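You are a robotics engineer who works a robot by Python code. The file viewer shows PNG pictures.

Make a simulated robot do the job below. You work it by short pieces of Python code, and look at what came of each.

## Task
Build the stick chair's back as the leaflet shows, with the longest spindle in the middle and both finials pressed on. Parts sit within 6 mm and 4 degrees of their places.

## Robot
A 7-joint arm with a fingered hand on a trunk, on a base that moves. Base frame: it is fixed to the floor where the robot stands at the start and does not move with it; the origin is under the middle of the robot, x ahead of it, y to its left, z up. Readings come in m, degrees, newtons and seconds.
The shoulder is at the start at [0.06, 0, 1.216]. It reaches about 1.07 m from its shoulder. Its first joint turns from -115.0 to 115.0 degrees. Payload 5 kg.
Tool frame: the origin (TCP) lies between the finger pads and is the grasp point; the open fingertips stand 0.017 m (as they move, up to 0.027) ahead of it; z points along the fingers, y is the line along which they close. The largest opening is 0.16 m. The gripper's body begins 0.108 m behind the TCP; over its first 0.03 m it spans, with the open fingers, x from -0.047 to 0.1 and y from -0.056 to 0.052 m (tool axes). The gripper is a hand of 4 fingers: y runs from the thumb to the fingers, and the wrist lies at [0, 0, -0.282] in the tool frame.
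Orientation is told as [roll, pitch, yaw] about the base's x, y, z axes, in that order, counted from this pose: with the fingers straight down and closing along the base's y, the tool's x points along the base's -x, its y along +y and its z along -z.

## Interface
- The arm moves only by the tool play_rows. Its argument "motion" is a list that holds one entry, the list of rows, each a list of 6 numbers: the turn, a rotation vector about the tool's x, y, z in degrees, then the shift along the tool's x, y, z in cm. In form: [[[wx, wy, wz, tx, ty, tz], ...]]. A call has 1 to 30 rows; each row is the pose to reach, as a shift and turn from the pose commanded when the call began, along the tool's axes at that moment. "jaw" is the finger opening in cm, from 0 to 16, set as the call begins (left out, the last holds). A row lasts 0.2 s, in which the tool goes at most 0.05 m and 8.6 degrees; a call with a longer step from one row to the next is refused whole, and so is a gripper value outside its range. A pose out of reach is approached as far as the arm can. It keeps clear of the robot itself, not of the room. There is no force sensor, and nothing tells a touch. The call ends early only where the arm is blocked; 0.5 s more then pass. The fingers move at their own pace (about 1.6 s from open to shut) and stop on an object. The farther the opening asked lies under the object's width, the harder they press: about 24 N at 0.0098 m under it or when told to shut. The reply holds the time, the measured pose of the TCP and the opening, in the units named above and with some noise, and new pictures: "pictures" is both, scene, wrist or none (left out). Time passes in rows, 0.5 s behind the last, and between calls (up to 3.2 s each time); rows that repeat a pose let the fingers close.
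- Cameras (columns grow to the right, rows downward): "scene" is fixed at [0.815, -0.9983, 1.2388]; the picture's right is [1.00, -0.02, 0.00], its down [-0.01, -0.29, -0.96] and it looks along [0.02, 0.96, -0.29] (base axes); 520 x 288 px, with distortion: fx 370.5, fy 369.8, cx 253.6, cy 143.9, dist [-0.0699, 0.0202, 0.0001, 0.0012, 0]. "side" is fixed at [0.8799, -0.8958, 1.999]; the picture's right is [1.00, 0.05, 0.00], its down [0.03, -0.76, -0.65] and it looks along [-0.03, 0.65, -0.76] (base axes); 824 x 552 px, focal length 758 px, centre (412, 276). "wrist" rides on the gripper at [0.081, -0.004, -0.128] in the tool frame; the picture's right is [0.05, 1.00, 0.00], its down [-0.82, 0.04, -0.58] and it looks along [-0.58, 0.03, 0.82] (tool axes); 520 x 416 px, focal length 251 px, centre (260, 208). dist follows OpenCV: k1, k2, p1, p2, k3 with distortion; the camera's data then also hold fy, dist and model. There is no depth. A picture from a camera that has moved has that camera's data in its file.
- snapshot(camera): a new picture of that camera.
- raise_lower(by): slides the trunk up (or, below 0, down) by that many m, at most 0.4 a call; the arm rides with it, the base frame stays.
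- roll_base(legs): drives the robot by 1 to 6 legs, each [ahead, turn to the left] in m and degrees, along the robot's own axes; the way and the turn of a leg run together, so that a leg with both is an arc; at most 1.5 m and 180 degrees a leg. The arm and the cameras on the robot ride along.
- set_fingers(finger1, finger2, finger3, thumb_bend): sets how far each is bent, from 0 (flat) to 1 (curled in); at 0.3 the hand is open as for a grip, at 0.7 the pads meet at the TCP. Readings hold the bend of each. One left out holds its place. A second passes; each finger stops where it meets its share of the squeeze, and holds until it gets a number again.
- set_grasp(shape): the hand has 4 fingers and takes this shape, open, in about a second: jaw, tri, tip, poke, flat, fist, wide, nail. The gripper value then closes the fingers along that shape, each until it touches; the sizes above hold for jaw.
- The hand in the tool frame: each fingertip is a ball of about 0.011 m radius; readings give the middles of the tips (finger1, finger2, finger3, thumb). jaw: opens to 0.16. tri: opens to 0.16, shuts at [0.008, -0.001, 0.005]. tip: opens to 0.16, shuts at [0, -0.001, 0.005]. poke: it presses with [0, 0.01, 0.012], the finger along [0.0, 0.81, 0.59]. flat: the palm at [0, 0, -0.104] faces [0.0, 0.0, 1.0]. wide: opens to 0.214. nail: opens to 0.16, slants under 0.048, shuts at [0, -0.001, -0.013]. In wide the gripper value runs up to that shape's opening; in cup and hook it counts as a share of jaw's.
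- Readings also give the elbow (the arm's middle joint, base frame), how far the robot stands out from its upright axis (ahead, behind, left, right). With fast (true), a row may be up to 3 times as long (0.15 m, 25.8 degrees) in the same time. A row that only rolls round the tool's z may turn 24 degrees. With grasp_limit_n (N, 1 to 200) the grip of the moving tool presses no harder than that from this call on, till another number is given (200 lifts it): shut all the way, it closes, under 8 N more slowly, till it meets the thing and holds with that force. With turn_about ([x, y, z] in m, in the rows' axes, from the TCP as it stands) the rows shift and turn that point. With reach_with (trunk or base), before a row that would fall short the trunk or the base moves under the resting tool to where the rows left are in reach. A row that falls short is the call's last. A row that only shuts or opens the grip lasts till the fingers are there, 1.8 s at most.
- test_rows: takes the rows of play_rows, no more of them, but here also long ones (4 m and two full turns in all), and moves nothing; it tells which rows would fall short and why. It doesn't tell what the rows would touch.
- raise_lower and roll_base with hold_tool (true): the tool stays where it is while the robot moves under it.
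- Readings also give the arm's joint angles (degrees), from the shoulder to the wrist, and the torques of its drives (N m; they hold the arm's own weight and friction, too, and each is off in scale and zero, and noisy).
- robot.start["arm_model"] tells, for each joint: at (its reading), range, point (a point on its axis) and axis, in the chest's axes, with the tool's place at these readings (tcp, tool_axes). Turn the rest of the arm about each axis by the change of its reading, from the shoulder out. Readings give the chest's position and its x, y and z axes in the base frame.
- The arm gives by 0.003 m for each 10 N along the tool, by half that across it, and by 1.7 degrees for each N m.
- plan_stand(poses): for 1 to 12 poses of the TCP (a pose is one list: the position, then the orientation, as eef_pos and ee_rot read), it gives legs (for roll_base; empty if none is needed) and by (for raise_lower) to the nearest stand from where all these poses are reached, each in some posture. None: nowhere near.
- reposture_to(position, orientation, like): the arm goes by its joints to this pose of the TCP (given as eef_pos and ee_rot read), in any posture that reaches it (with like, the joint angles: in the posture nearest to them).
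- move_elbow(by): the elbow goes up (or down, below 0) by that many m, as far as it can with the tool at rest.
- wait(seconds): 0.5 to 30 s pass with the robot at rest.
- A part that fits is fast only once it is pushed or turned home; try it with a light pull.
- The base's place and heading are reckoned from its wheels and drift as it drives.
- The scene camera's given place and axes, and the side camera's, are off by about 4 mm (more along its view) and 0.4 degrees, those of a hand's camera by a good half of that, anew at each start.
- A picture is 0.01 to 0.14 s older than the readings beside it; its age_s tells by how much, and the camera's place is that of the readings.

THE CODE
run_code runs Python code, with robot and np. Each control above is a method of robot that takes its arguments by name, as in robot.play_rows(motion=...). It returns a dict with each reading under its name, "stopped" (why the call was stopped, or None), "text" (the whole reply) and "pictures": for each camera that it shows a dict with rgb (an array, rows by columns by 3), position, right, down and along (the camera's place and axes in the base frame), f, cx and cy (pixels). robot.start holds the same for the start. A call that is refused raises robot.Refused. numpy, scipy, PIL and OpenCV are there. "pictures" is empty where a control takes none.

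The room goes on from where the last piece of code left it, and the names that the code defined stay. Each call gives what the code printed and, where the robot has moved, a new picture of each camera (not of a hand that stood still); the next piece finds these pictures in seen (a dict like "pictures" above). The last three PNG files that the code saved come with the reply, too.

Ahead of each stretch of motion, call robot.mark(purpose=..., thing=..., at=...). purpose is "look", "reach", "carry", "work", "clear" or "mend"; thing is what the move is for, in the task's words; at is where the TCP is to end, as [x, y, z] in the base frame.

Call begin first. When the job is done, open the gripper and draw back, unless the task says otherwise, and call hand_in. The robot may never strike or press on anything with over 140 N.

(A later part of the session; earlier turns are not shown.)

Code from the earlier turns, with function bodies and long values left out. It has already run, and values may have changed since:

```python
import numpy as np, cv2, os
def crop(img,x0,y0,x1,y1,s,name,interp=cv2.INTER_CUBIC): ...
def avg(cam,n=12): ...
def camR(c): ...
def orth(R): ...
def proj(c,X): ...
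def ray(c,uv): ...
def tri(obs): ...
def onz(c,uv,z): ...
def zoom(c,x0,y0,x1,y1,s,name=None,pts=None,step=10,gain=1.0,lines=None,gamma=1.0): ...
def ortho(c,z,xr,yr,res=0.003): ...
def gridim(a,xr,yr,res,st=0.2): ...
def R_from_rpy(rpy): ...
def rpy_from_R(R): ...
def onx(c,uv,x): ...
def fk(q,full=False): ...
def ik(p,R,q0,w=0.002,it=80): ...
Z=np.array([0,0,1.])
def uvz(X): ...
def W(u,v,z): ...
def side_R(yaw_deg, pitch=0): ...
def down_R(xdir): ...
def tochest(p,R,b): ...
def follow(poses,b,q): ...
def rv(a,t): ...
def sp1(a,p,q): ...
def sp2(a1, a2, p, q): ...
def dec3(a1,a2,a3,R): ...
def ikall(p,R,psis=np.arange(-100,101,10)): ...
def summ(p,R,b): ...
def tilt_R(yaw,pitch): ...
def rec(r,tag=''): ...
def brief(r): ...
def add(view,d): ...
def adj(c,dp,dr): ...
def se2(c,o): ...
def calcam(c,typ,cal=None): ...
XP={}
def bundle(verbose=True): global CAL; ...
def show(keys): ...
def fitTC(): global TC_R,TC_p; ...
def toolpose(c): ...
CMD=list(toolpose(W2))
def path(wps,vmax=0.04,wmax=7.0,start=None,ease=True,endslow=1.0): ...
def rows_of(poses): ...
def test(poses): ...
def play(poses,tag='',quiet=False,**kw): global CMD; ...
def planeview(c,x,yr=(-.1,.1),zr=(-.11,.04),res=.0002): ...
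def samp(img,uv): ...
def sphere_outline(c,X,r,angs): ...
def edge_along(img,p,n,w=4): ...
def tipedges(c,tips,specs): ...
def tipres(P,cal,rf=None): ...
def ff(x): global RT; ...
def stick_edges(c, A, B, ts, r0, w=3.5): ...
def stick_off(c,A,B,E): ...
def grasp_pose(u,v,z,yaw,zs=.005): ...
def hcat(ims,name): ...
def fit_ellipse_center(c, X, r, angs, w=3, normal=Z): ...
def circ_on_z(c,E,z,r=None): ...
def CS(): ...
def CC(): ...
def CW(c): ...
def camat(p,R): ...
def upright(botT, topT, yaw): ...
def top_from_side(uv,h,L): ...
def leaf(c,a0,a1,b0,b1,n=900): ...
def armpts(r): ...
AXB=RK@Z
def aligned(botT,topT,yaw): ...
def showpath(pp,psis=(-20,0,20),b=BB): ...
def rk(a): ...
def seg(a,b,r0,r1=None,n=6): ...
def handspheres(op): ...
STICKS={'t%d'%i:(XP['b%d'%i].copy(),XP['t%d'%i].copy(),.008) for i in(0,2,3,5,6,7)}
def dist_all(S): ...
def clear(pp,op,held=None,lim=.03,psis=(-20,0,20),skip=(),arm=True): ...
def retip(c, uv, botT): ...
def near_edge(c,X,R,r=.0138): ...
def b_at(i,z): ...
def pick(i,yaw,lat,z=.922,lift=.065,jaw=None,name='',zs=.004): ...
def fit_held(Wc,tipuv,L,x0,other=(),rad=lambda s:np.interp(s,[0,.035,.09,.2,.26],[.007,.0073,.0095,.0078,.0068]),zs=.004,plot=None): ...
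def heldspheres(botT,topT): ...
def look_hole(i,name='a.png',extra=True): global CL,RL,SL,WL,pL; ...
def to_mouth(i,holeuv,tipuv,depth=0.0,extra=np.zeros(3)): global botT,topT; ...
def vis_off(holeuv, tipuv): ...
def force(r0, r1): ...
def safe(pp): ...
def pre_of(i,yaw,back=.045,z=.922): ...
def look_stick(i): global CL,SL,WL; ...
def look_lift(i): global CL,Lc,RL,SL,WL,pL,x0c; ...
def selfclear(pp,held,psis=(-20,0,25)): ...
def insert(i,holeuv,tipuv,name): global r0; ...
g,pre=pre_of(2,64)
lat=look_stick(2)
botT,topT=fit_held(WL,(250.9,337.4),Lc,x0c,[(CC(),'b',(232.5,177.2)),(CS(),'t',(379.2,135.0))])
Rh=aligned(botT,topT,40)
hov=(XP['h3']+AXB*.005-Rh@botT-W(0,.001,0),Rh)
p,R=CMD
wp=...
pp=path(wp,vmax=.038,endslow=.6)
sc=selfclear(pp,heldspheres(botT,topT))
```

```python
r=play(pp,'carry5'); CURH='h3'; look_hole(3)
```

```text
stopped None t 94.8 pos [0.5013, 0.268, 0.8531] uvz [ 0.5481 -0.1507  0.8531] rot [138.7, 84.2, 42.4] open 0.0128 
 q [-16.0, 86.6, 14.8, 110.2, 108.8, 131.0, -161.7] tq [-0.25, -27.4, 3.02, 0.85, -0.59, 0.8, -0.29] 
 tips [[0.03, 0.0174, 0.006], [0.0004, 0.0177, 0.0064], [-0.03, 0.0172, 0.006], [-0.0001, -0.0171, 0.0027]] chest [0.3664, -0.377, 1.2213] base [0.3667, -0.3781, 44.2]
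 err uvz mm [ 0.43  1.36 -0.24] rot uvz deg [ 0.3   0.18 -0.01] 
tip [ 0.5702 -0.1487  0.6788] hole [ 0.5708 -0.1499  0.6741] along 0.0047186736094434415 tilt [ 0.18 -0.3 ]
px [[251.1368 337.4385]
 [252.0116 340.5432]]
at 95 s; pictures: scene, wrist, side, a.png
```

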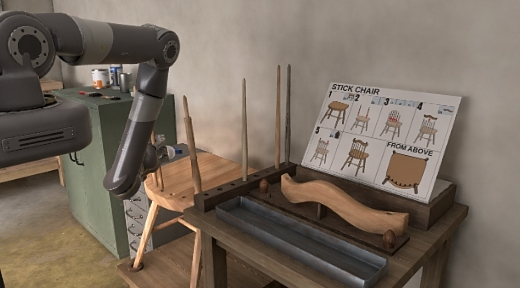

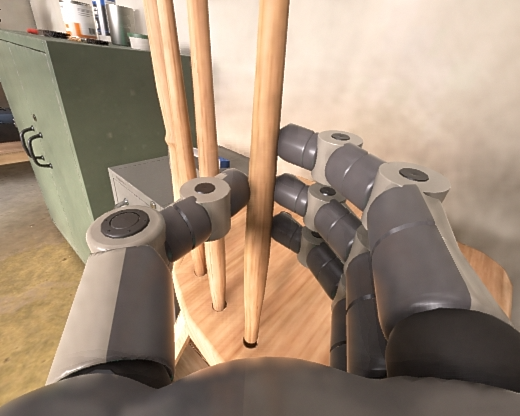

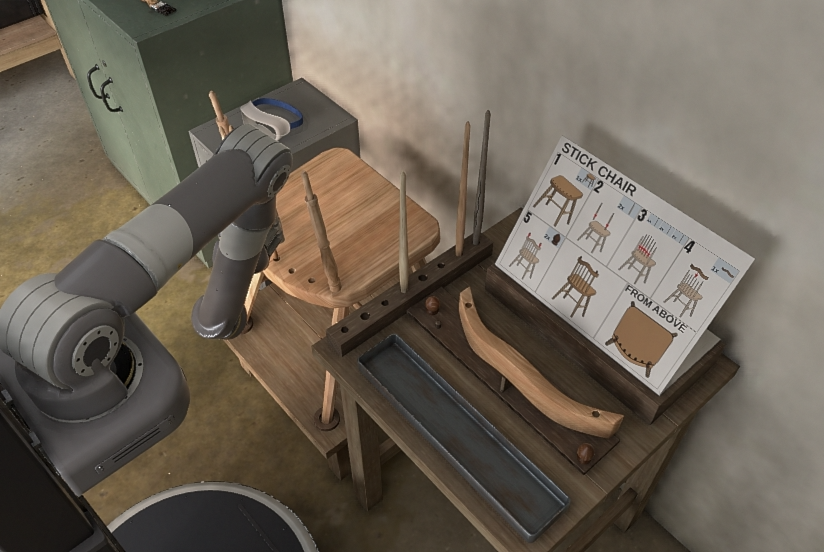

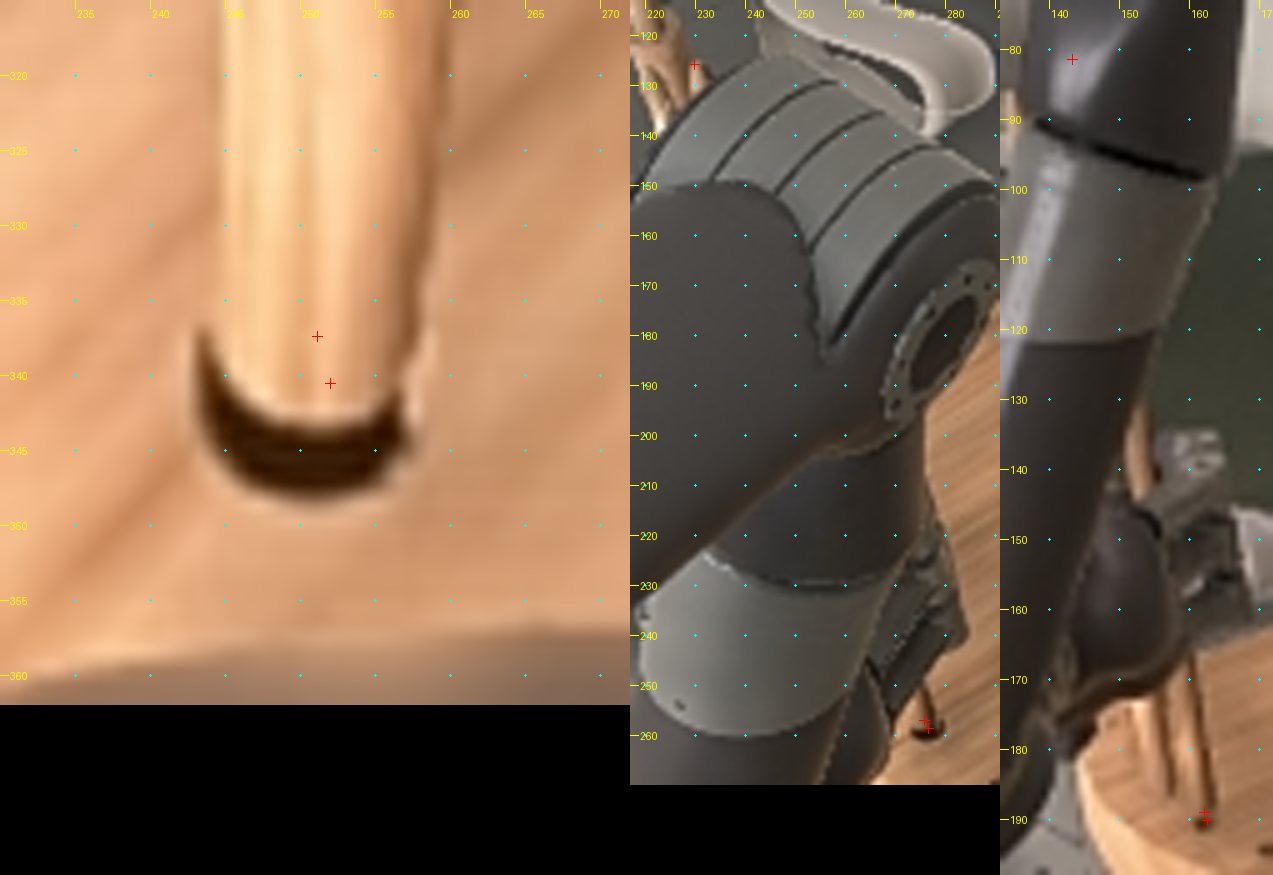

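```python
insert(3,(250.6,341.0),(251.0,337.0),'longest spindle')
```

```text
off [-0.0014 -0.0009 -0.0001] hgt 0.004719093287601885
 err uvz mm [0.56 2.61 1.13] rot uvz deg [0.34 0.14 0.03] 
F [ 0.6 -0.3 -0. ]
[[0.03, 0.0174, 0.006], [0.0004, 0.0177, 0.0064], [-0.0296, 0.0188, 0.0061], [-0.0001, -0.0171, 0.0027]]
 err uvz mm [0.7  2.54 1.22] rot uvz deg [0.32 0.1  0.09] 
F [0.3 0.4 6.9] 0.0129
depth -0.038213387947626555
at 97 s; pictures: scene, wrist, side, a.png
```

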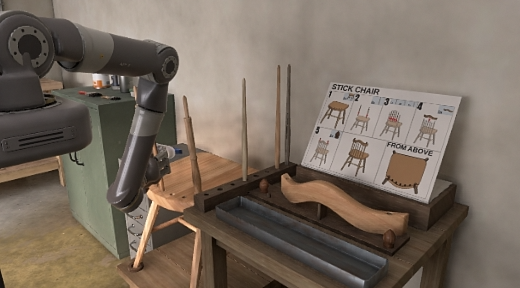

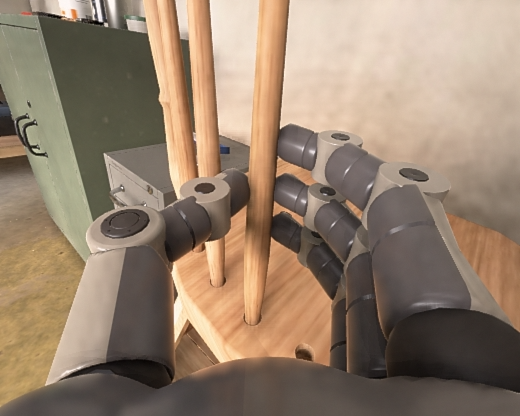

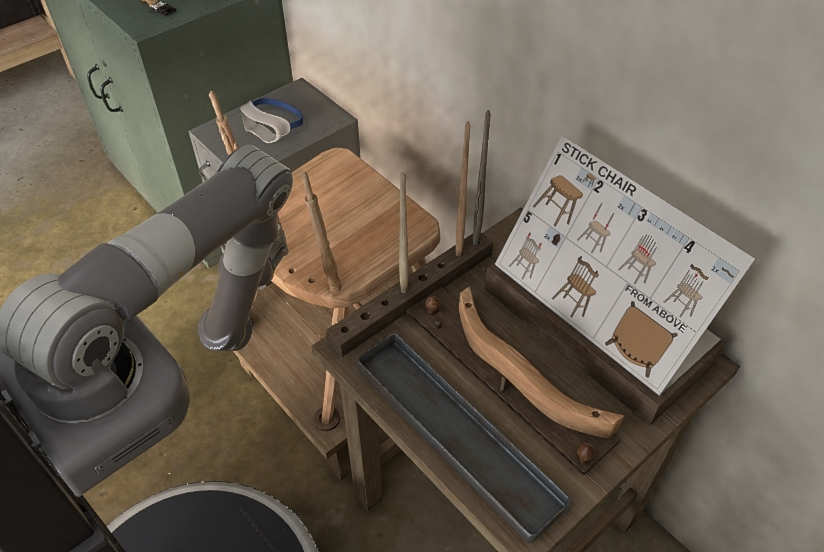

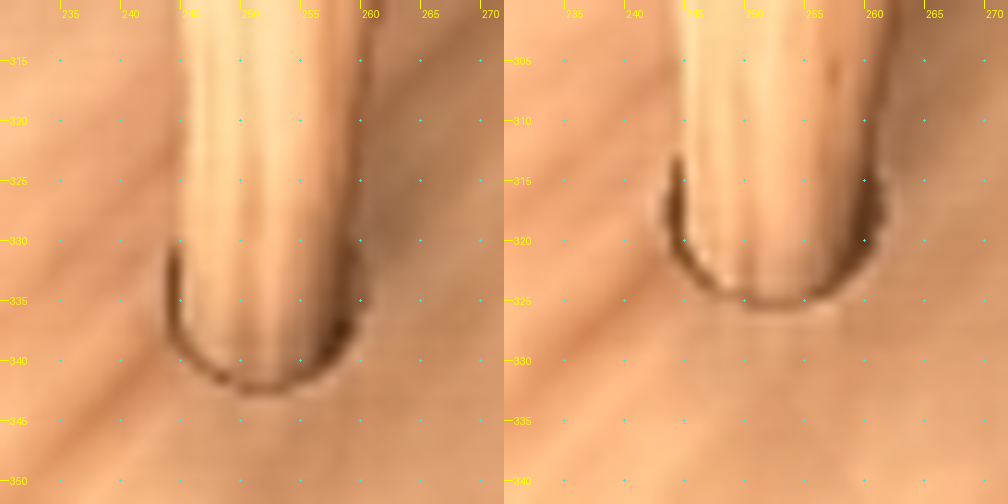

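```python
STICKS['S3']=(XP['h3'].copy(),XP['h3']+AXB*.371,.009)
p,R=CMD
g,pre=pre_of(6,62)
wp=[(p-R[:,2]*.033+Z*.015,rk(4)@side_R(43)),(W(.49,-.25,.875),side_R(56)),(W(.495,-.36,.912),side_R(66)),(W(.54,-.48,.925),side_R(68)),(W(.63,-.548,.925),side_R(66)),(W(.74,-.552,.924),side_R(63)),pre]
pp=path(wp,vmax=.042); safe(pp+[g]); clear(pp+[g],.03,lim=.035,psis=(-20,0,15))
```

```text
clear: hand-S3 4mm@0, hand-t6 6mm@18, hand-t7 9mm@18, hand-leaf 21mm@18, hand-rail 24mm@18, hand-t3 24mm@14, hand-S2 27mm@0, arm-rail 32mm@17
at 97 s; pictures: scene, wrist, side
```

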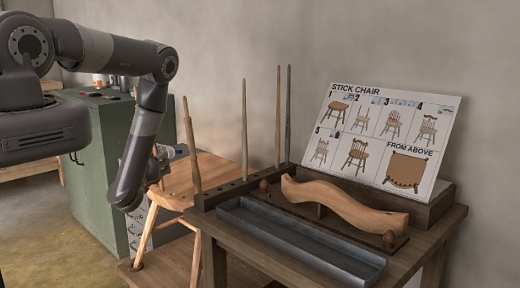

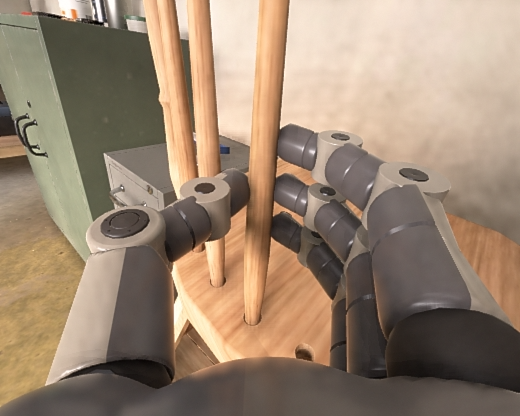

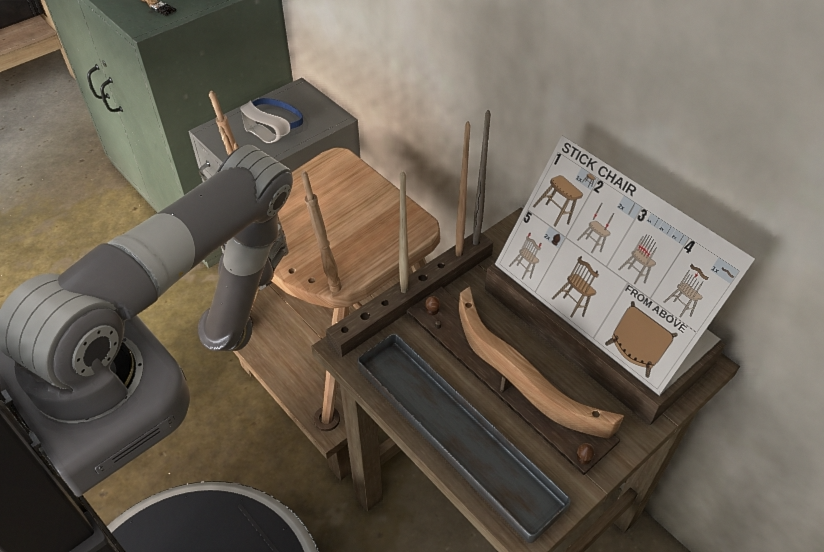

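```python
robot.mark(purpose='clear',thing='longest spindle',at=wp[0][0].round(3).tolist())
r=play([tuple(CMD)],'rel5',jaw=3.0,quiet=True)
robot.mark(purpose='reach',thing='second medium spindle',at=g[0].round(3).tolist())
r=play(pp,'pre6'); lat=look_stick(6); print(uvz(armpts(r)))
```

```text
err uvz mm [-0.31  2.96 -0.22] rot uvz deg [0.13 0.35 0.07] 
stopped None t 102.5 pos [0.9534, 0.1668, 0.9231] uvz [ 0.8064 -0.5353  0.9231] rot [113.9, 89.7, 39.6] open 0.029 
 q [8.0, 91.7, -31.9, 55.1, 80.5, 128.1, -92.8] tq [-1.28, -35.89, -6.0, -7.13, 1.48, 1.91, -0.38] 
 tips [[0.0292, 0.026, 0.0059], [-0.0003, 0.0262, 0.007], [-0.0301, 0.0265, 0.0062], [0.0, -0.028, 0.0035]] chest [0.366, -0.3776, 1.2298] base [0.3667, -0.3781, 44.2]
 err uvz mm [0.75 3.23 2.59] rot uvz deg [ 0.25 -0.28  0.13] 
[-0.3 -0.7 -0.3 -0.3 -0.1  0.   0.  -0.2 -0.3  0.1  0.1  0.   0.   0.   0.  -0. ] [18.  17.9 19.  18.  18.1 16.9 17.2 16.7 16.  15.6 15.1 14.7 14.2 13.6 13.  12.2]
lat -2.1037610453233978e-05
[[ 0.0656 -0.5251  1.1299]
 [ 0.0656 -0.5251  1.2299]
 [ 0.1806 -0.5399  1.2265]
 [ 0.4454 -0.5949  1.1849]
 [ 0.5415 -0.6501  1.1134]
 [ 0.6729 -0.7838  0.9228]
 [ 0.7057 -0.7219  0.9229]]
at 103 s; pictures: scene, wrist, side, a.png
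```

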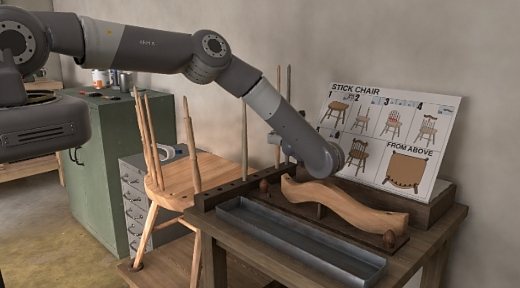

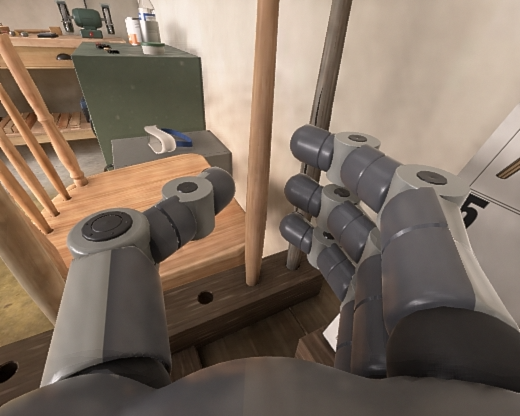

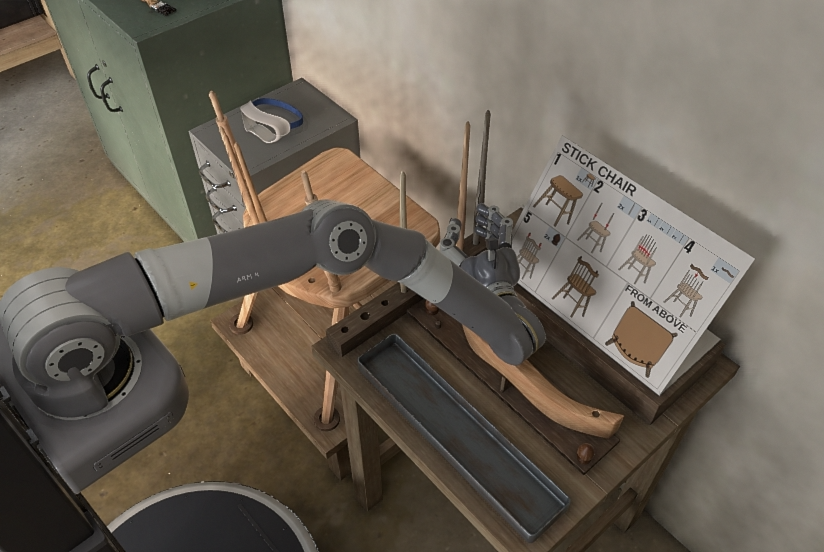

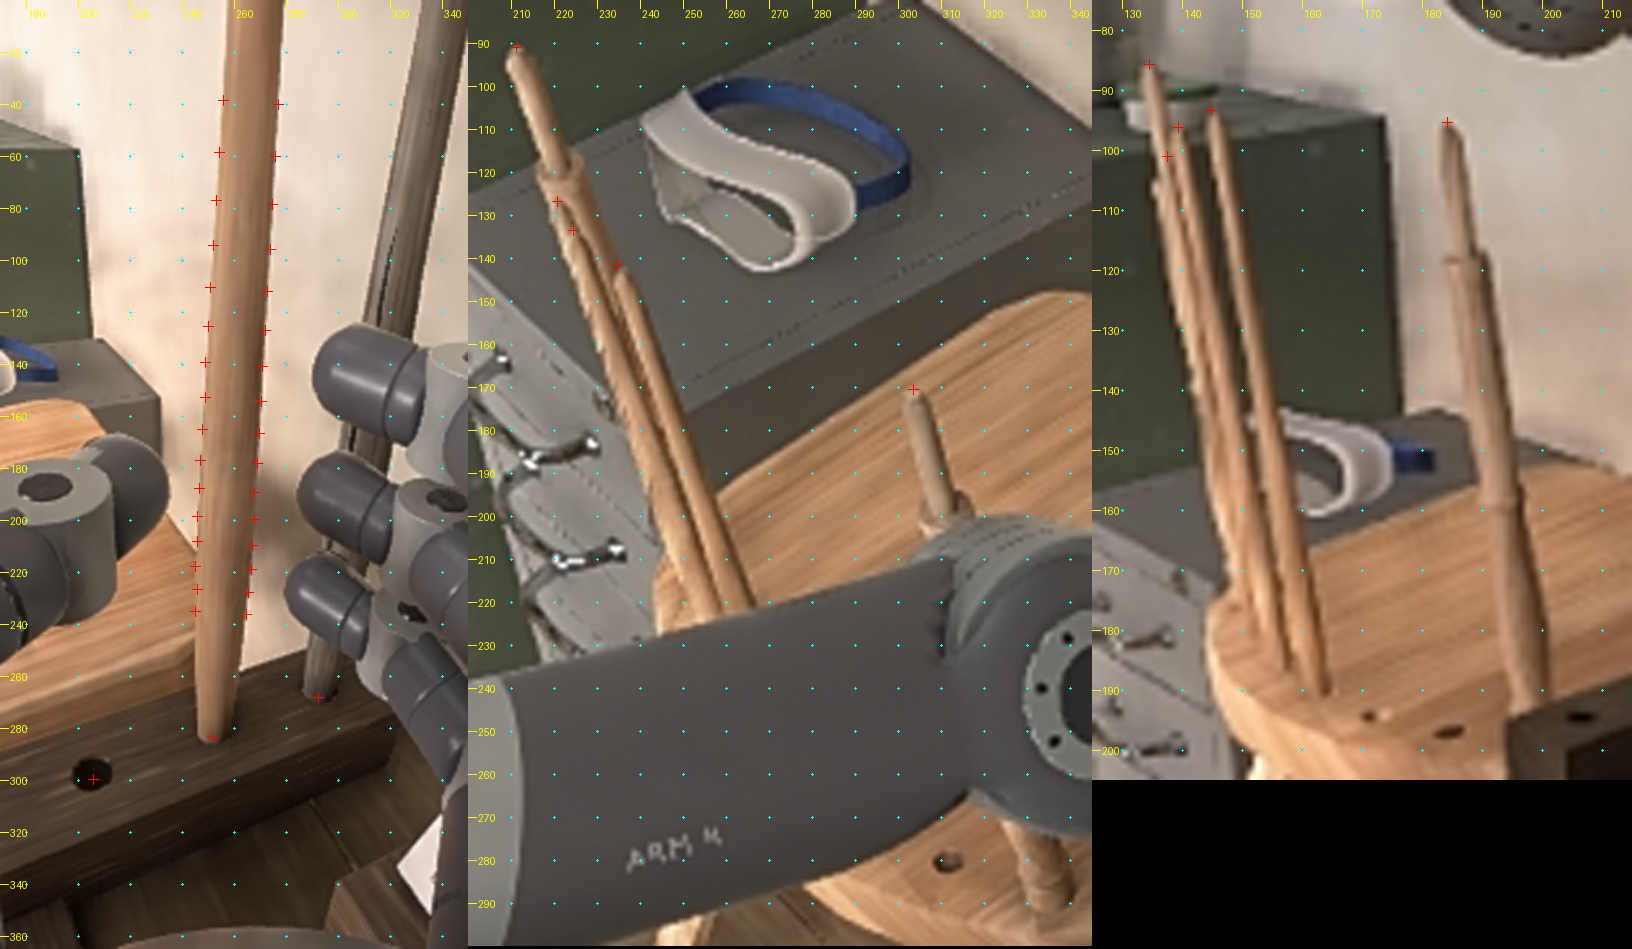

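```python
r=pick(6,62,lat,zs=.0027)
robot.mark(purpose='carry',thing='second medium spindle',at=W(.56,-.206,.83).round(3).tolist())
r=play(path([(CMD[0]+Z*.072,CMD[1])],vmax=.02),'lift6'); look_lift(6)
```

```text
err uvz mm [ 0.88  1.45 -0.04] rot uvz deg [ 0.08 -0.2  -0.04] 
stick in tool [ 0.     -0.001   0.0042]
 err uvz mm [0.5  2.53 0.6 ] rot uvz deg [ 0.06 -0.26  0.  ] 
0.0113 [[0.0303, 0.0148, 0.0055], [0.0004, 0.0152, 0.0064], [-0.03, 0.0157, 0.0065], [0.0, -0.0196, 0.0039]]
stopped None t 106.8 pos [0.9403, 0.2089, 0.9941] uvz [ 0.8259 -0.4957  0.9941] rot [94.6, 89.6, 20.2] open 0.0116 
 q [2.7, 83.0, -32.1, 63.0, 82.3, 125.7, -89.5] tq [-0.31, -35.45, -6.81, -7.95, 1.47, 2.19, -0.31] 
 tips [[0.0303, 0.0148, 0.0055], [0.0004, 0.0152, 0.0064], [-0.0306, 0.0159, 0.0053], [0.0005, -0.0179, 0.0044]] chest [0.368, -0.3778, 1.2332] base [0.3667, -0.378, 44.2]
 err uvz mm [-0.12  1.59 -0.13] rot uvz deg [-0.08 -0.21  0.05] 
[469.4439  89.5561]
[459.8311 242.2539]
[278.8808  42.2615]
[277.5747 158.1536]
[[250.2474 336.8145]]
at 107 s; pictures: scene, wrist, side, a.png
```

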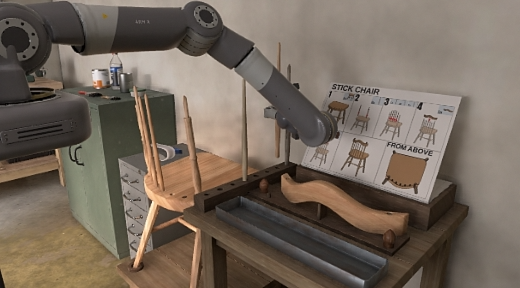

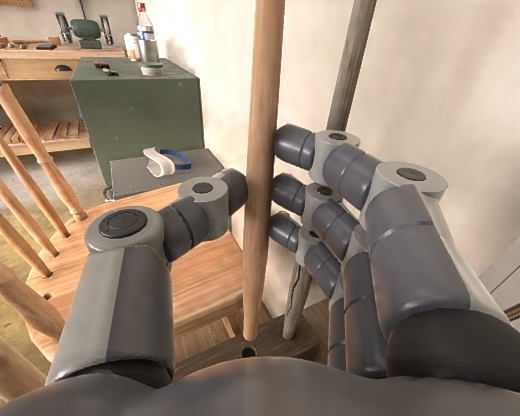

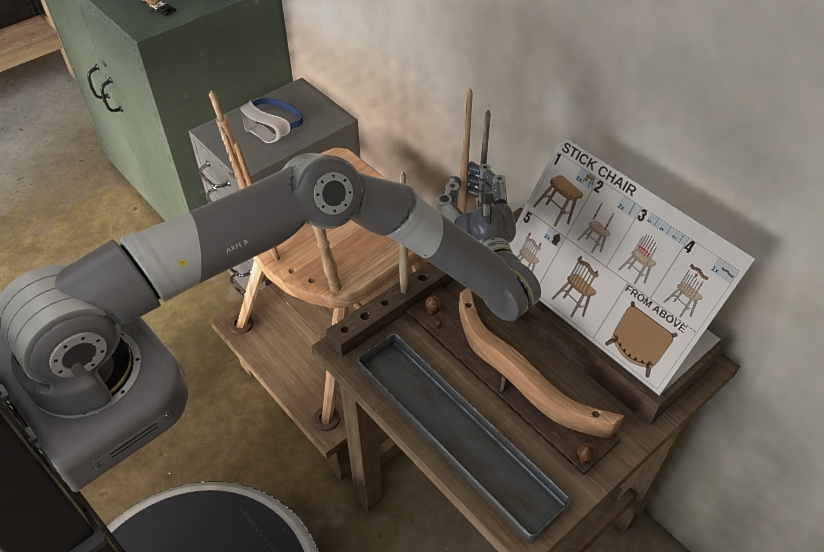

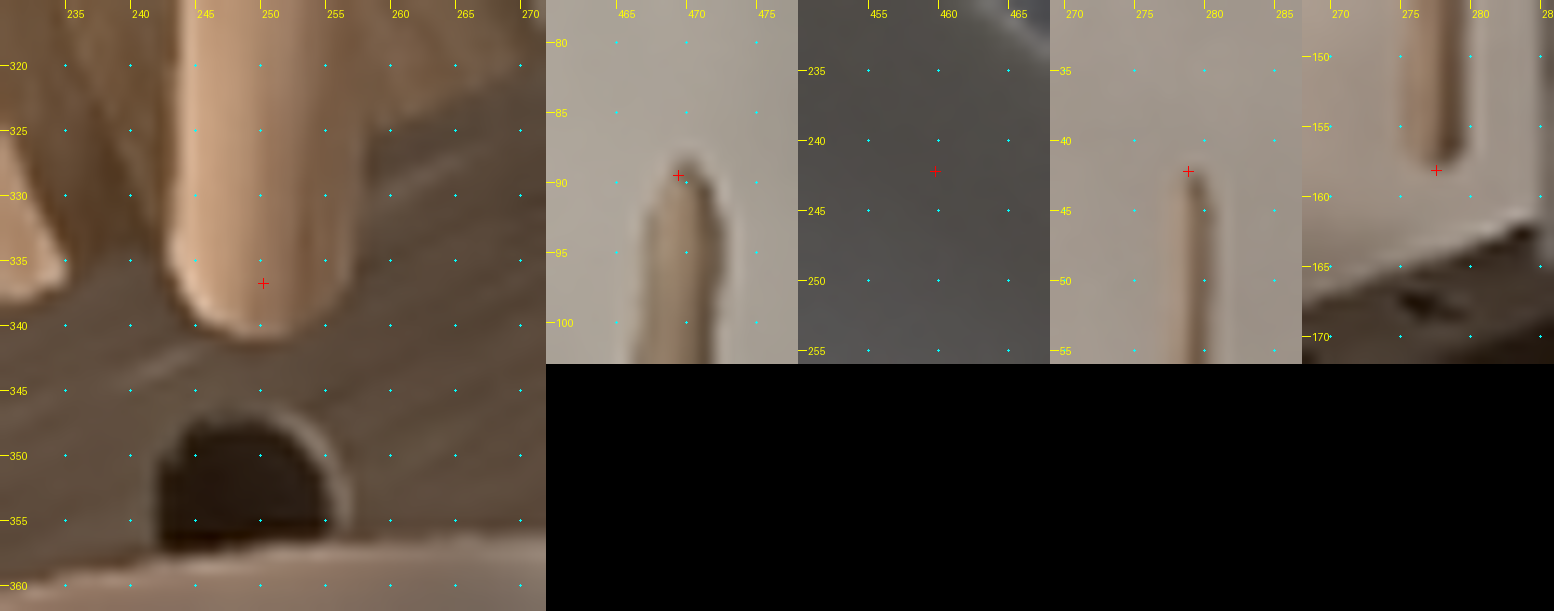

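```python
botT,topT=fit_held(WL,(249.8,334.8),Lc,x0c,[(CC(),'b',(277.4,157.7)),(CC(),'t',(279.3,42.0)),(CS(),'t',(470.0,88.0))])
del STICKS['t6']
Rh=aligned(botT,topT,42); hov=(XP['h4']+AXB*.005-Rh@botT-W(0,.001,0),Rh); print(uvz(hov[0]))
p,R=CMD
wp=[(p-R[:,2]*.04,R),(W(.74,-.553,.995),side_R(64)),(W(.63,-.548,.992),side_R(67)),(W(.54,-.475,.982),side_R(69)),(W(.497,-.37,.96),side_R(67)),(W(.50,-.28,.92),side_R(58)),(hov[0]-Rh[:,2]*.02+Z*.022,rk(4)@side_R(46)),hov]
pp=path(wp,vmax=.038,endslow=.6); print(len(pp)); safe(pp+[(hov[0]-AXB*.045,Rh)]); clear(pp+[(hov[0]-AXB*.042,Rh)],.012,heldspheres(botT,topT),lim=.035); sc=selfclear(pp,heldspheres(botT,topT)); print(sc)
```

```text
bot [-0.174  -0.0002  0.0063] top [0.2158 0.0014 0.0047] res [-0.3 -0.  -0.2 -0.1 -0.9 -0.5 -0.4  0.2  0.4  0.2  0.1  0.1  0.1  0.1 -0.   0.1  0.1  1.   0.2  0.7  1.1 -0.2  0.  -0.1 -0.5 -0.5 -0.1  0.5]
[ 0.5537 -0.2086  0.8519]
20
clear: held-seat -8mm@20, held-rack 20mm@10, hand-t7 20mm@0, held-f0 21mm@5, hand-S3 21mm@19, held-rail 25mm@3, hand-P6 27mm@20, hand-t3 30mm@5
0.10863927383293065
at 107 s; pictures: scene, wrist, side
```

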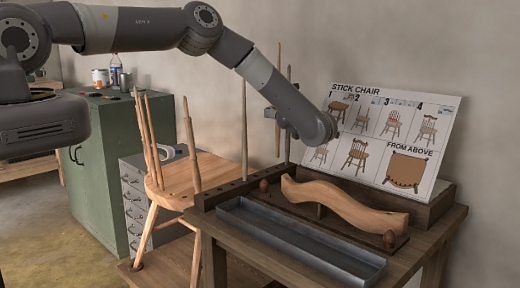

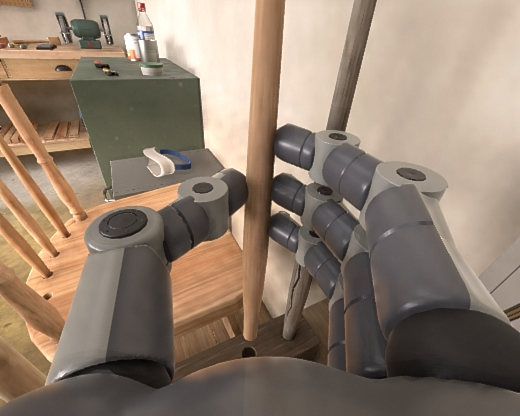

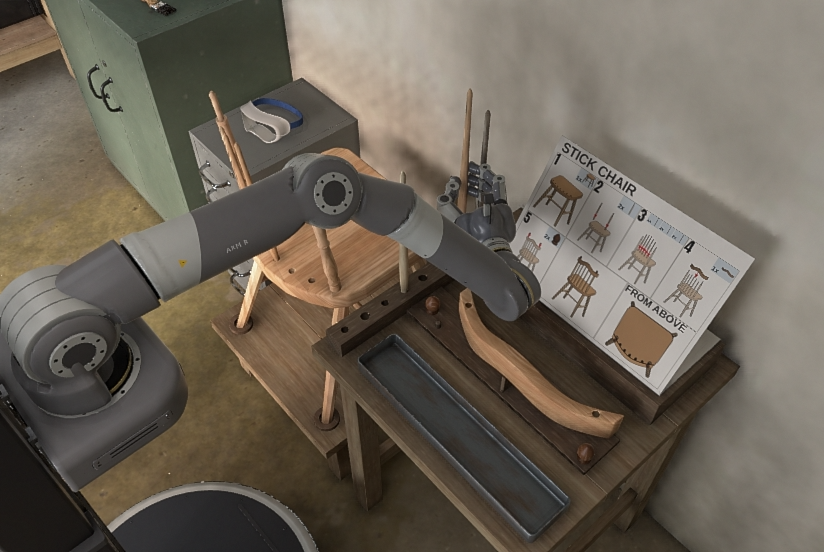

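```python
r=play(pp,'carry6'); CURH='h4'; look_hole(4)
```

```text
stopped None t 111.4 pos [0.5446, 0.2298, 0.8509] uvz [ 0.5532 -0.2082  0.8509] rot [135.6, 84.3, 41.0] open 0.0112 
 q [-10.0, 87.6, 10.4, 111.4, 99.0, 132.4, -161.5] tq [-0.84, -26.95, 1.84, 1.63, -0.51, 0.84, -0.3] 
 tips [[0.0303, 0.0148, 0.0055], [0.0006, 0.015, 0.0066], [-0.0306, 0.0159, 0.0053], [0.0005, -0.0179, 0.0044]] chest [0.366, -0.3767, 1.2321] base [0.3667, -0.3781, 44.2]
 err uvz mm [ 0.59  2.38 -0.43] rot uvz deg [ 0.18 -0.06  0.13] 
tip [ 0.5763 -0.2025  0.6787] hole [ 0.576  -0.2045  0.6742] along 0.004532020524795804 tilt [-0.06 -0.19]
px [[250.1817 334.8696]
 [250.9507 338.9856]]
at 111 s; pictures: scene, wrist, side, a.png
```

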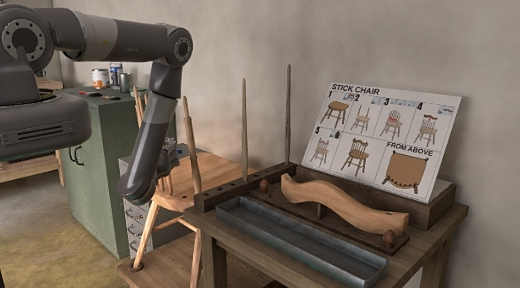

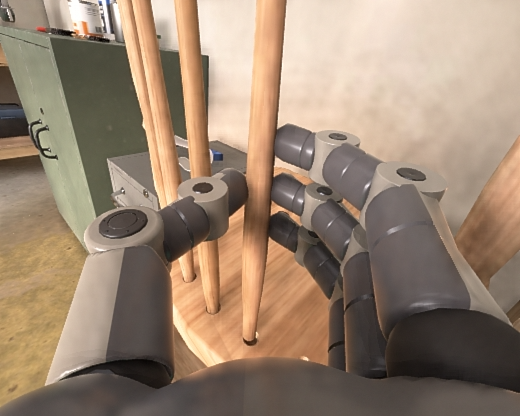

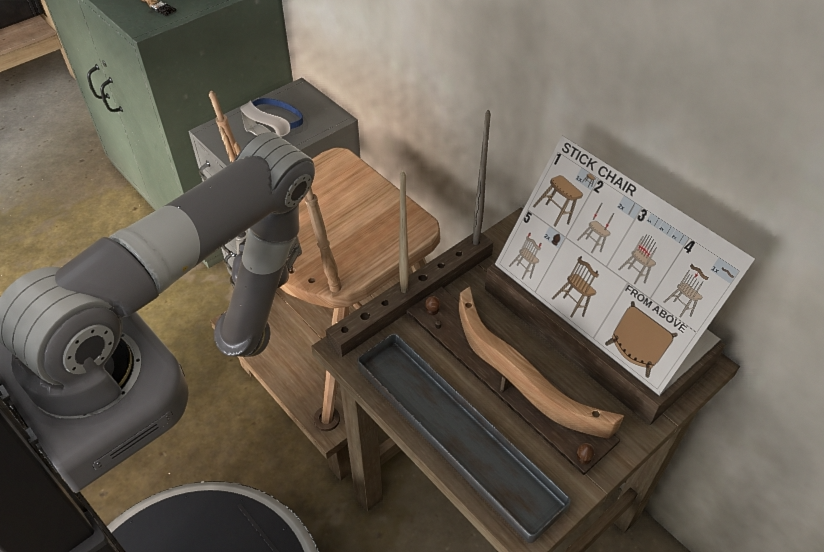

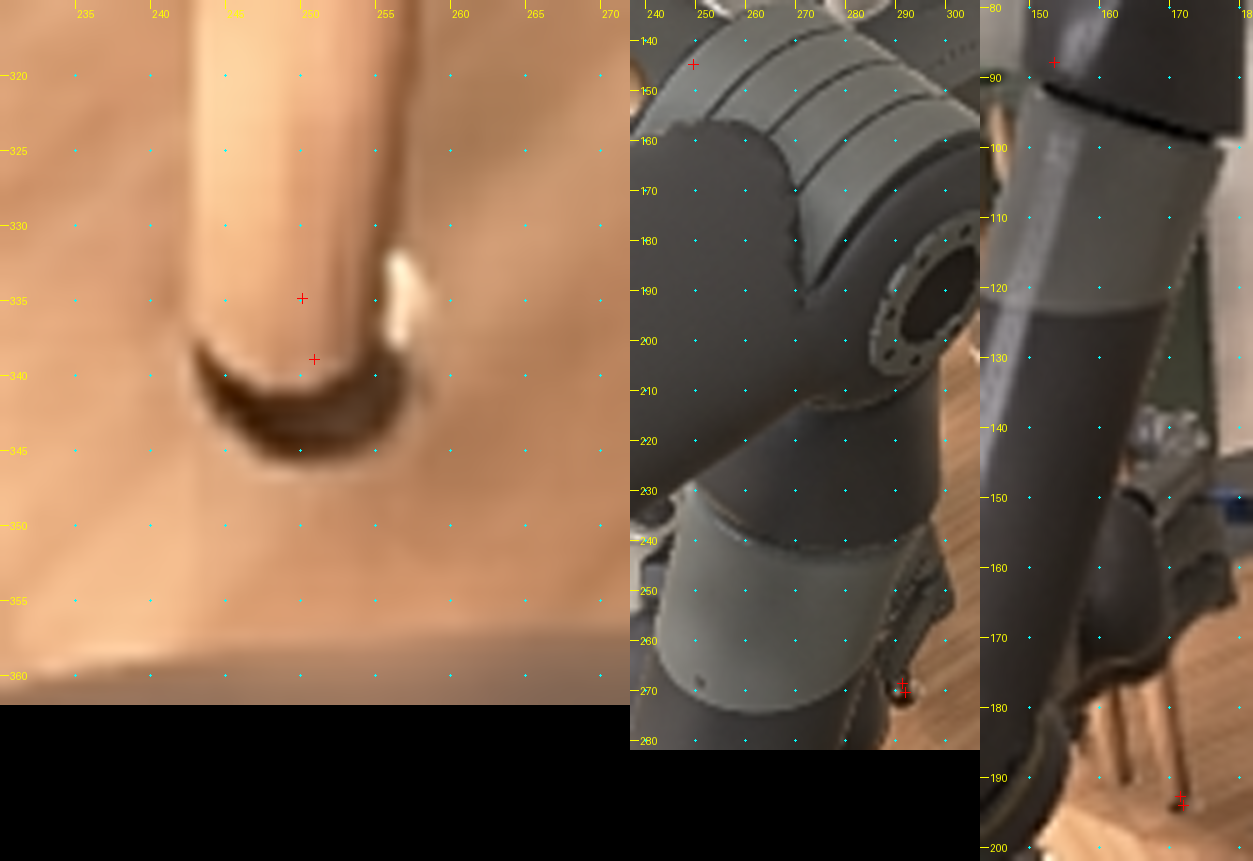

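```python
insert(4,(250.4,338.4),(249.2,334.8),'second medium spindle')
```

```text
off [-0.     -0.0019 -0.    ] hgt 0.0045299167295812836
 err uvz mm [1.   2.57 0.68] rot uvz deg [ 0.31 -0.06  0.08] 
F [-2.8 -2.1  3. ]
[[0.0303, 0.0148, 0.0055], [0.0006, 0.015, 0.0066], [-0.0293, 0.0165, 0.0073], [0.0005, -0.0179, 0.0044]]
 err uvz mm [0.38 2.21 3.68] rot uvz deg [ 0.35 -0.23  0.14] 
F [-1.8  0.4 10.5] 0.0111
depth -0.035590531033074725
at 114 s; pictures: scene, wrist, side, a.png
```

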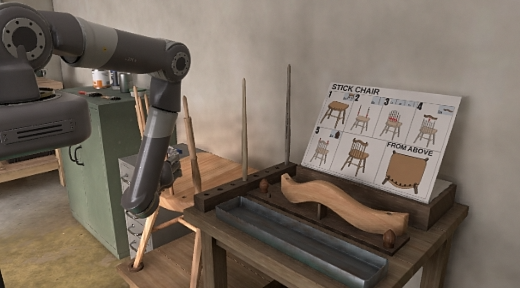

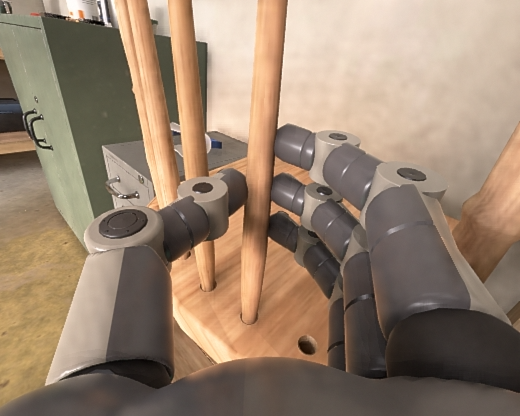

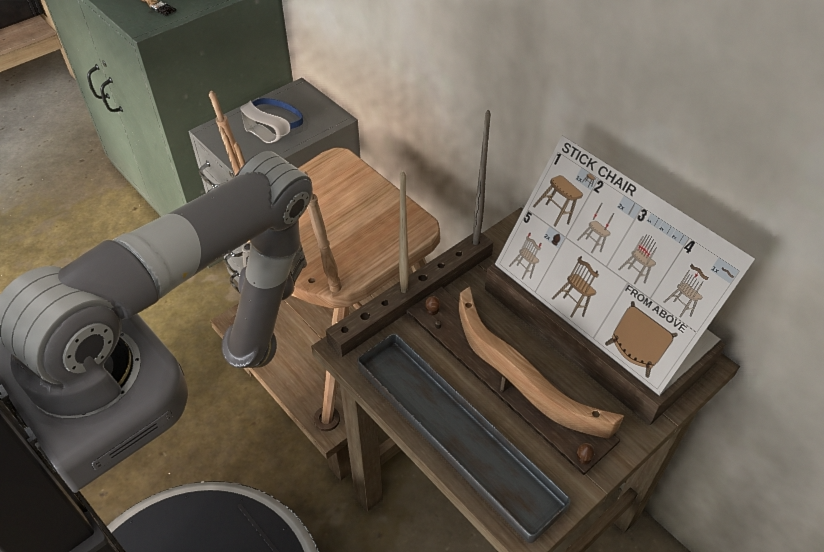

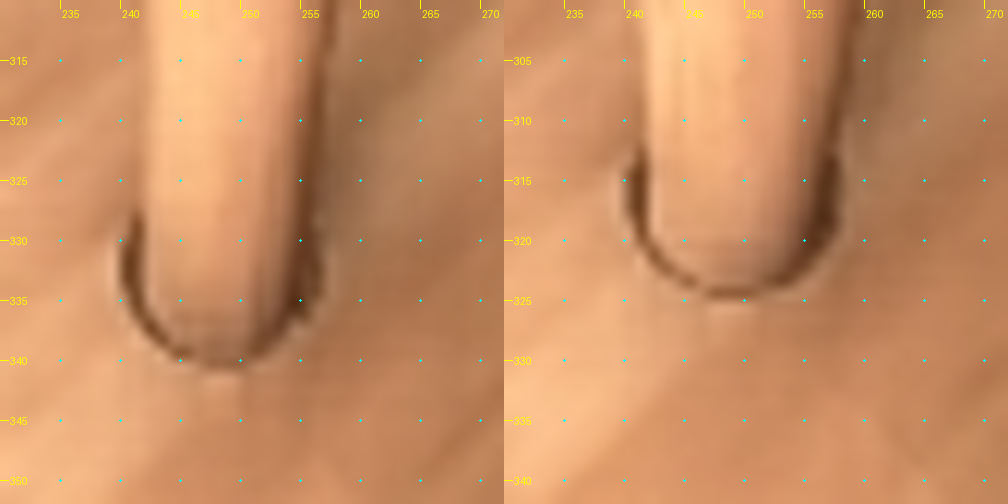

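```python
STICKS['S4']=(XP['h4'].copy(),XP['h4']+AXB*.354,.009)
p,R=CMD
g,pre=pre_of(3,68)
wp=[(p-R[:,2]*.033+Z*.015,rk(4)@side_R(45)),(W(.495,-.285,.875),side_R(57)),(W(.50,-.38,.912),side_R(67)),(W(.55,-.49,.922),side_R(69)),(W(.615,-.535,.922),side_R(68)),pre]
pp=path(wp,vmax=.042); safe(pp+[g]); clear(pp+[g],.03,lim=.035,psis=(-20,0,15))
bT=np.array([-.1745,0,.005]); tT=np.array([.1875,.002,.004])
for yaw in(20,24,28):
    Rh=aligned(bT,tT,yaw); hov=(XP['h5']+AXB*.005-Rh@bT,Rh); fin=(hov[0]-AXB*.044,Rh)
    w2=[(g[0]+Z*.06,g[1]),(W(.56,-.46,.98),side_R(69)),(W(.505,-.37,.96),side_R(66)),(W(.51,-.295,.925),side_R(52)),(hov[0]-Rh[:,2]*.028+Z*.03,rk(3)@side_R(yaw+10)),hov]
    p2=path(w2,start=g,vmax=.038); print(yaw,len(p2))
    test([pp[3],pp[6],g]+p2+[fin,(fin[0]-Rh[:,2]*.028+Z*.02,rk(3)@side_R(yaw+6))])
    t3=STICKS.pop('t3'); clear(p2+[fin],.012,heldspheres(bT,tT),lim=.03); clear([fin],.025,lim=.02); STICKS['t3']=t3
```

```text
clear: hand-S4 6mm@0, hand-t3 6mm@13, hand-S3 24mm@0, hand-P6 27mm@0, hand-rail 32mm@13
20 17
every row is in reach
fingertips at the last pose, as now bent (base frame): [[0.597, 0.182, 0.857], [0.599, 0.184, 0.828], [0.6, 0.185, 0.798], [0.567, 0.193, 0.827]]
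clear: held-rack -8mm@0, held-seat -8mm@17, hand-S4 11mm@17, hand-P6 12mm@17, held-table 21mm@0
clear: hand-S4 -12mm@0, hand-P6 7mm@0
24 16
every row is in reach
fingertips at the last pose, as now bent (base frame): [[0.599, 0.182, 0.858], [0.601, 0.184, 0.828], [0.602, 0.185, 0.798], [0.568, 0.191, 0.827]]
clear: held-rack -8mm@0, held-seat -8mm@16, hand-P6 9mm@16, hand-S4 13mm@16, held-table 21mm@0
clear: hand-S4 -11mm@0, hand-P6 4mm@0
28 16
every row is in reach
fingertips at the last pose, as now bent (base frame): [[0.601, 0.182, 0.858], [0.603, 0.184, 0.828], [0.604, 0.185, 0.798], [0.57, 0.189, 0.827]]
clear: held-rack -8mm@0, held-seat -8mm@16, hand-P6 6mm@16, hand-S4 15mm@15, held-table 21mm@0
clear: hand-S4 -11mm@0, hand-P6 1mm@0
at 114 s; pictures: scene, wrist, side
```

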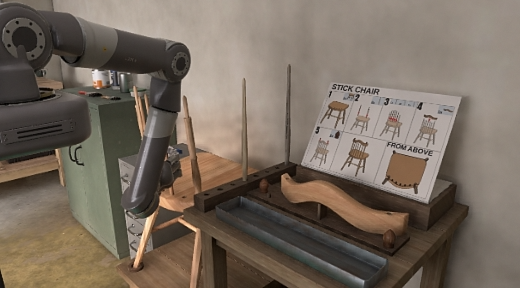

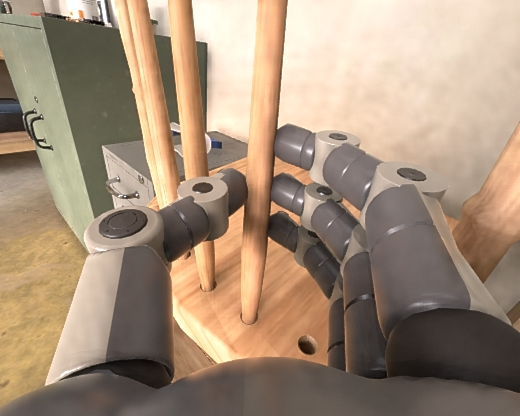

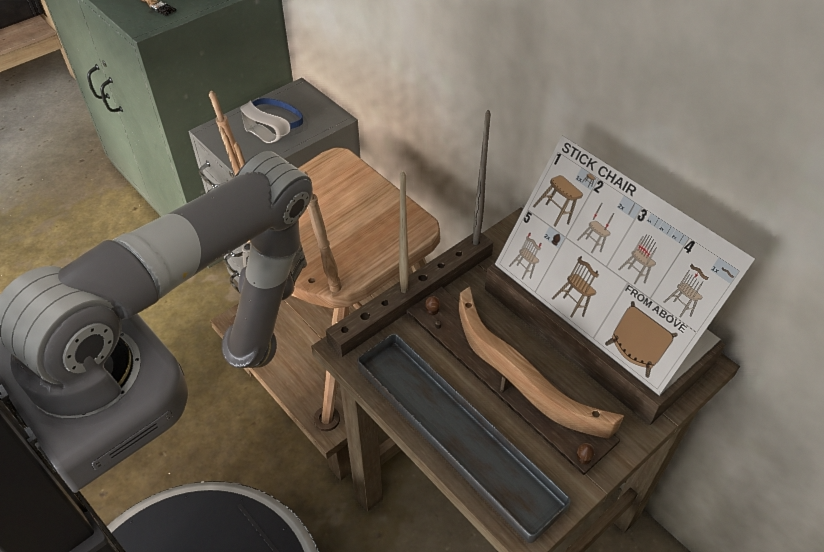

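```python
robot.mark(purpose='clear',thing='second medium spindle',at=wp[0][0].round(3).tolist())
r=play([tuple(CMD)],'rel6',jaw=3.0,quiet=True)
robot.mark(purpose='reach',thing='second short spindle',at=g[0].round(3).tolist())
r=play(pp,'pre7'); lat=look_stick(3)
```

```text
err uvz mm [0.69 1.96 0.62] rot uvz deg [0.12 0.06 0.12] 
stopped None t 118.3 pos [0.8448, 0.0613, 0.9221] uvz [ 0.655  -0.5371  0.9221] rot [-59.2, 89.9, -127.5] open 0.0312 
 q [13.9, 80.0, -21.3, 83.3, 48.1, 138.9, -123.0] tq [-1.07, -32.51, -5.34, -4.64, 0.77, 1.61, -0.38] 
 tips [[0.0297, 0.026, 0.0067], [-0.0002, 0.0253, 0.0063], [-0.0299, 0.0268, 0.0054], [-0.0003, -0.028, 0.004]] chest [0.3664, -0.3769, 1.2326] base [0.3667, -0.3781, 44.2]
 err uvz mm [0.18 0.85 0.97] rot uvz deg [0.   0.14 0.21] 
[-0.3 -0.3 -0.3 -0.3 -0.2 -0.2 -0.2 -0.2 -0.  -0.2  0.1  0.1 -0.  -0.   0.9 -0. ] [18.4 18.7 19.1 18.  18.  17.2 17.2 16.6 16.3 15.9 15.2 14.8 14.3 13.8 15.1 12.6]
lat -0.00018048994498149782
at 118 s; pictures: scene, wrist, side, a.png
```

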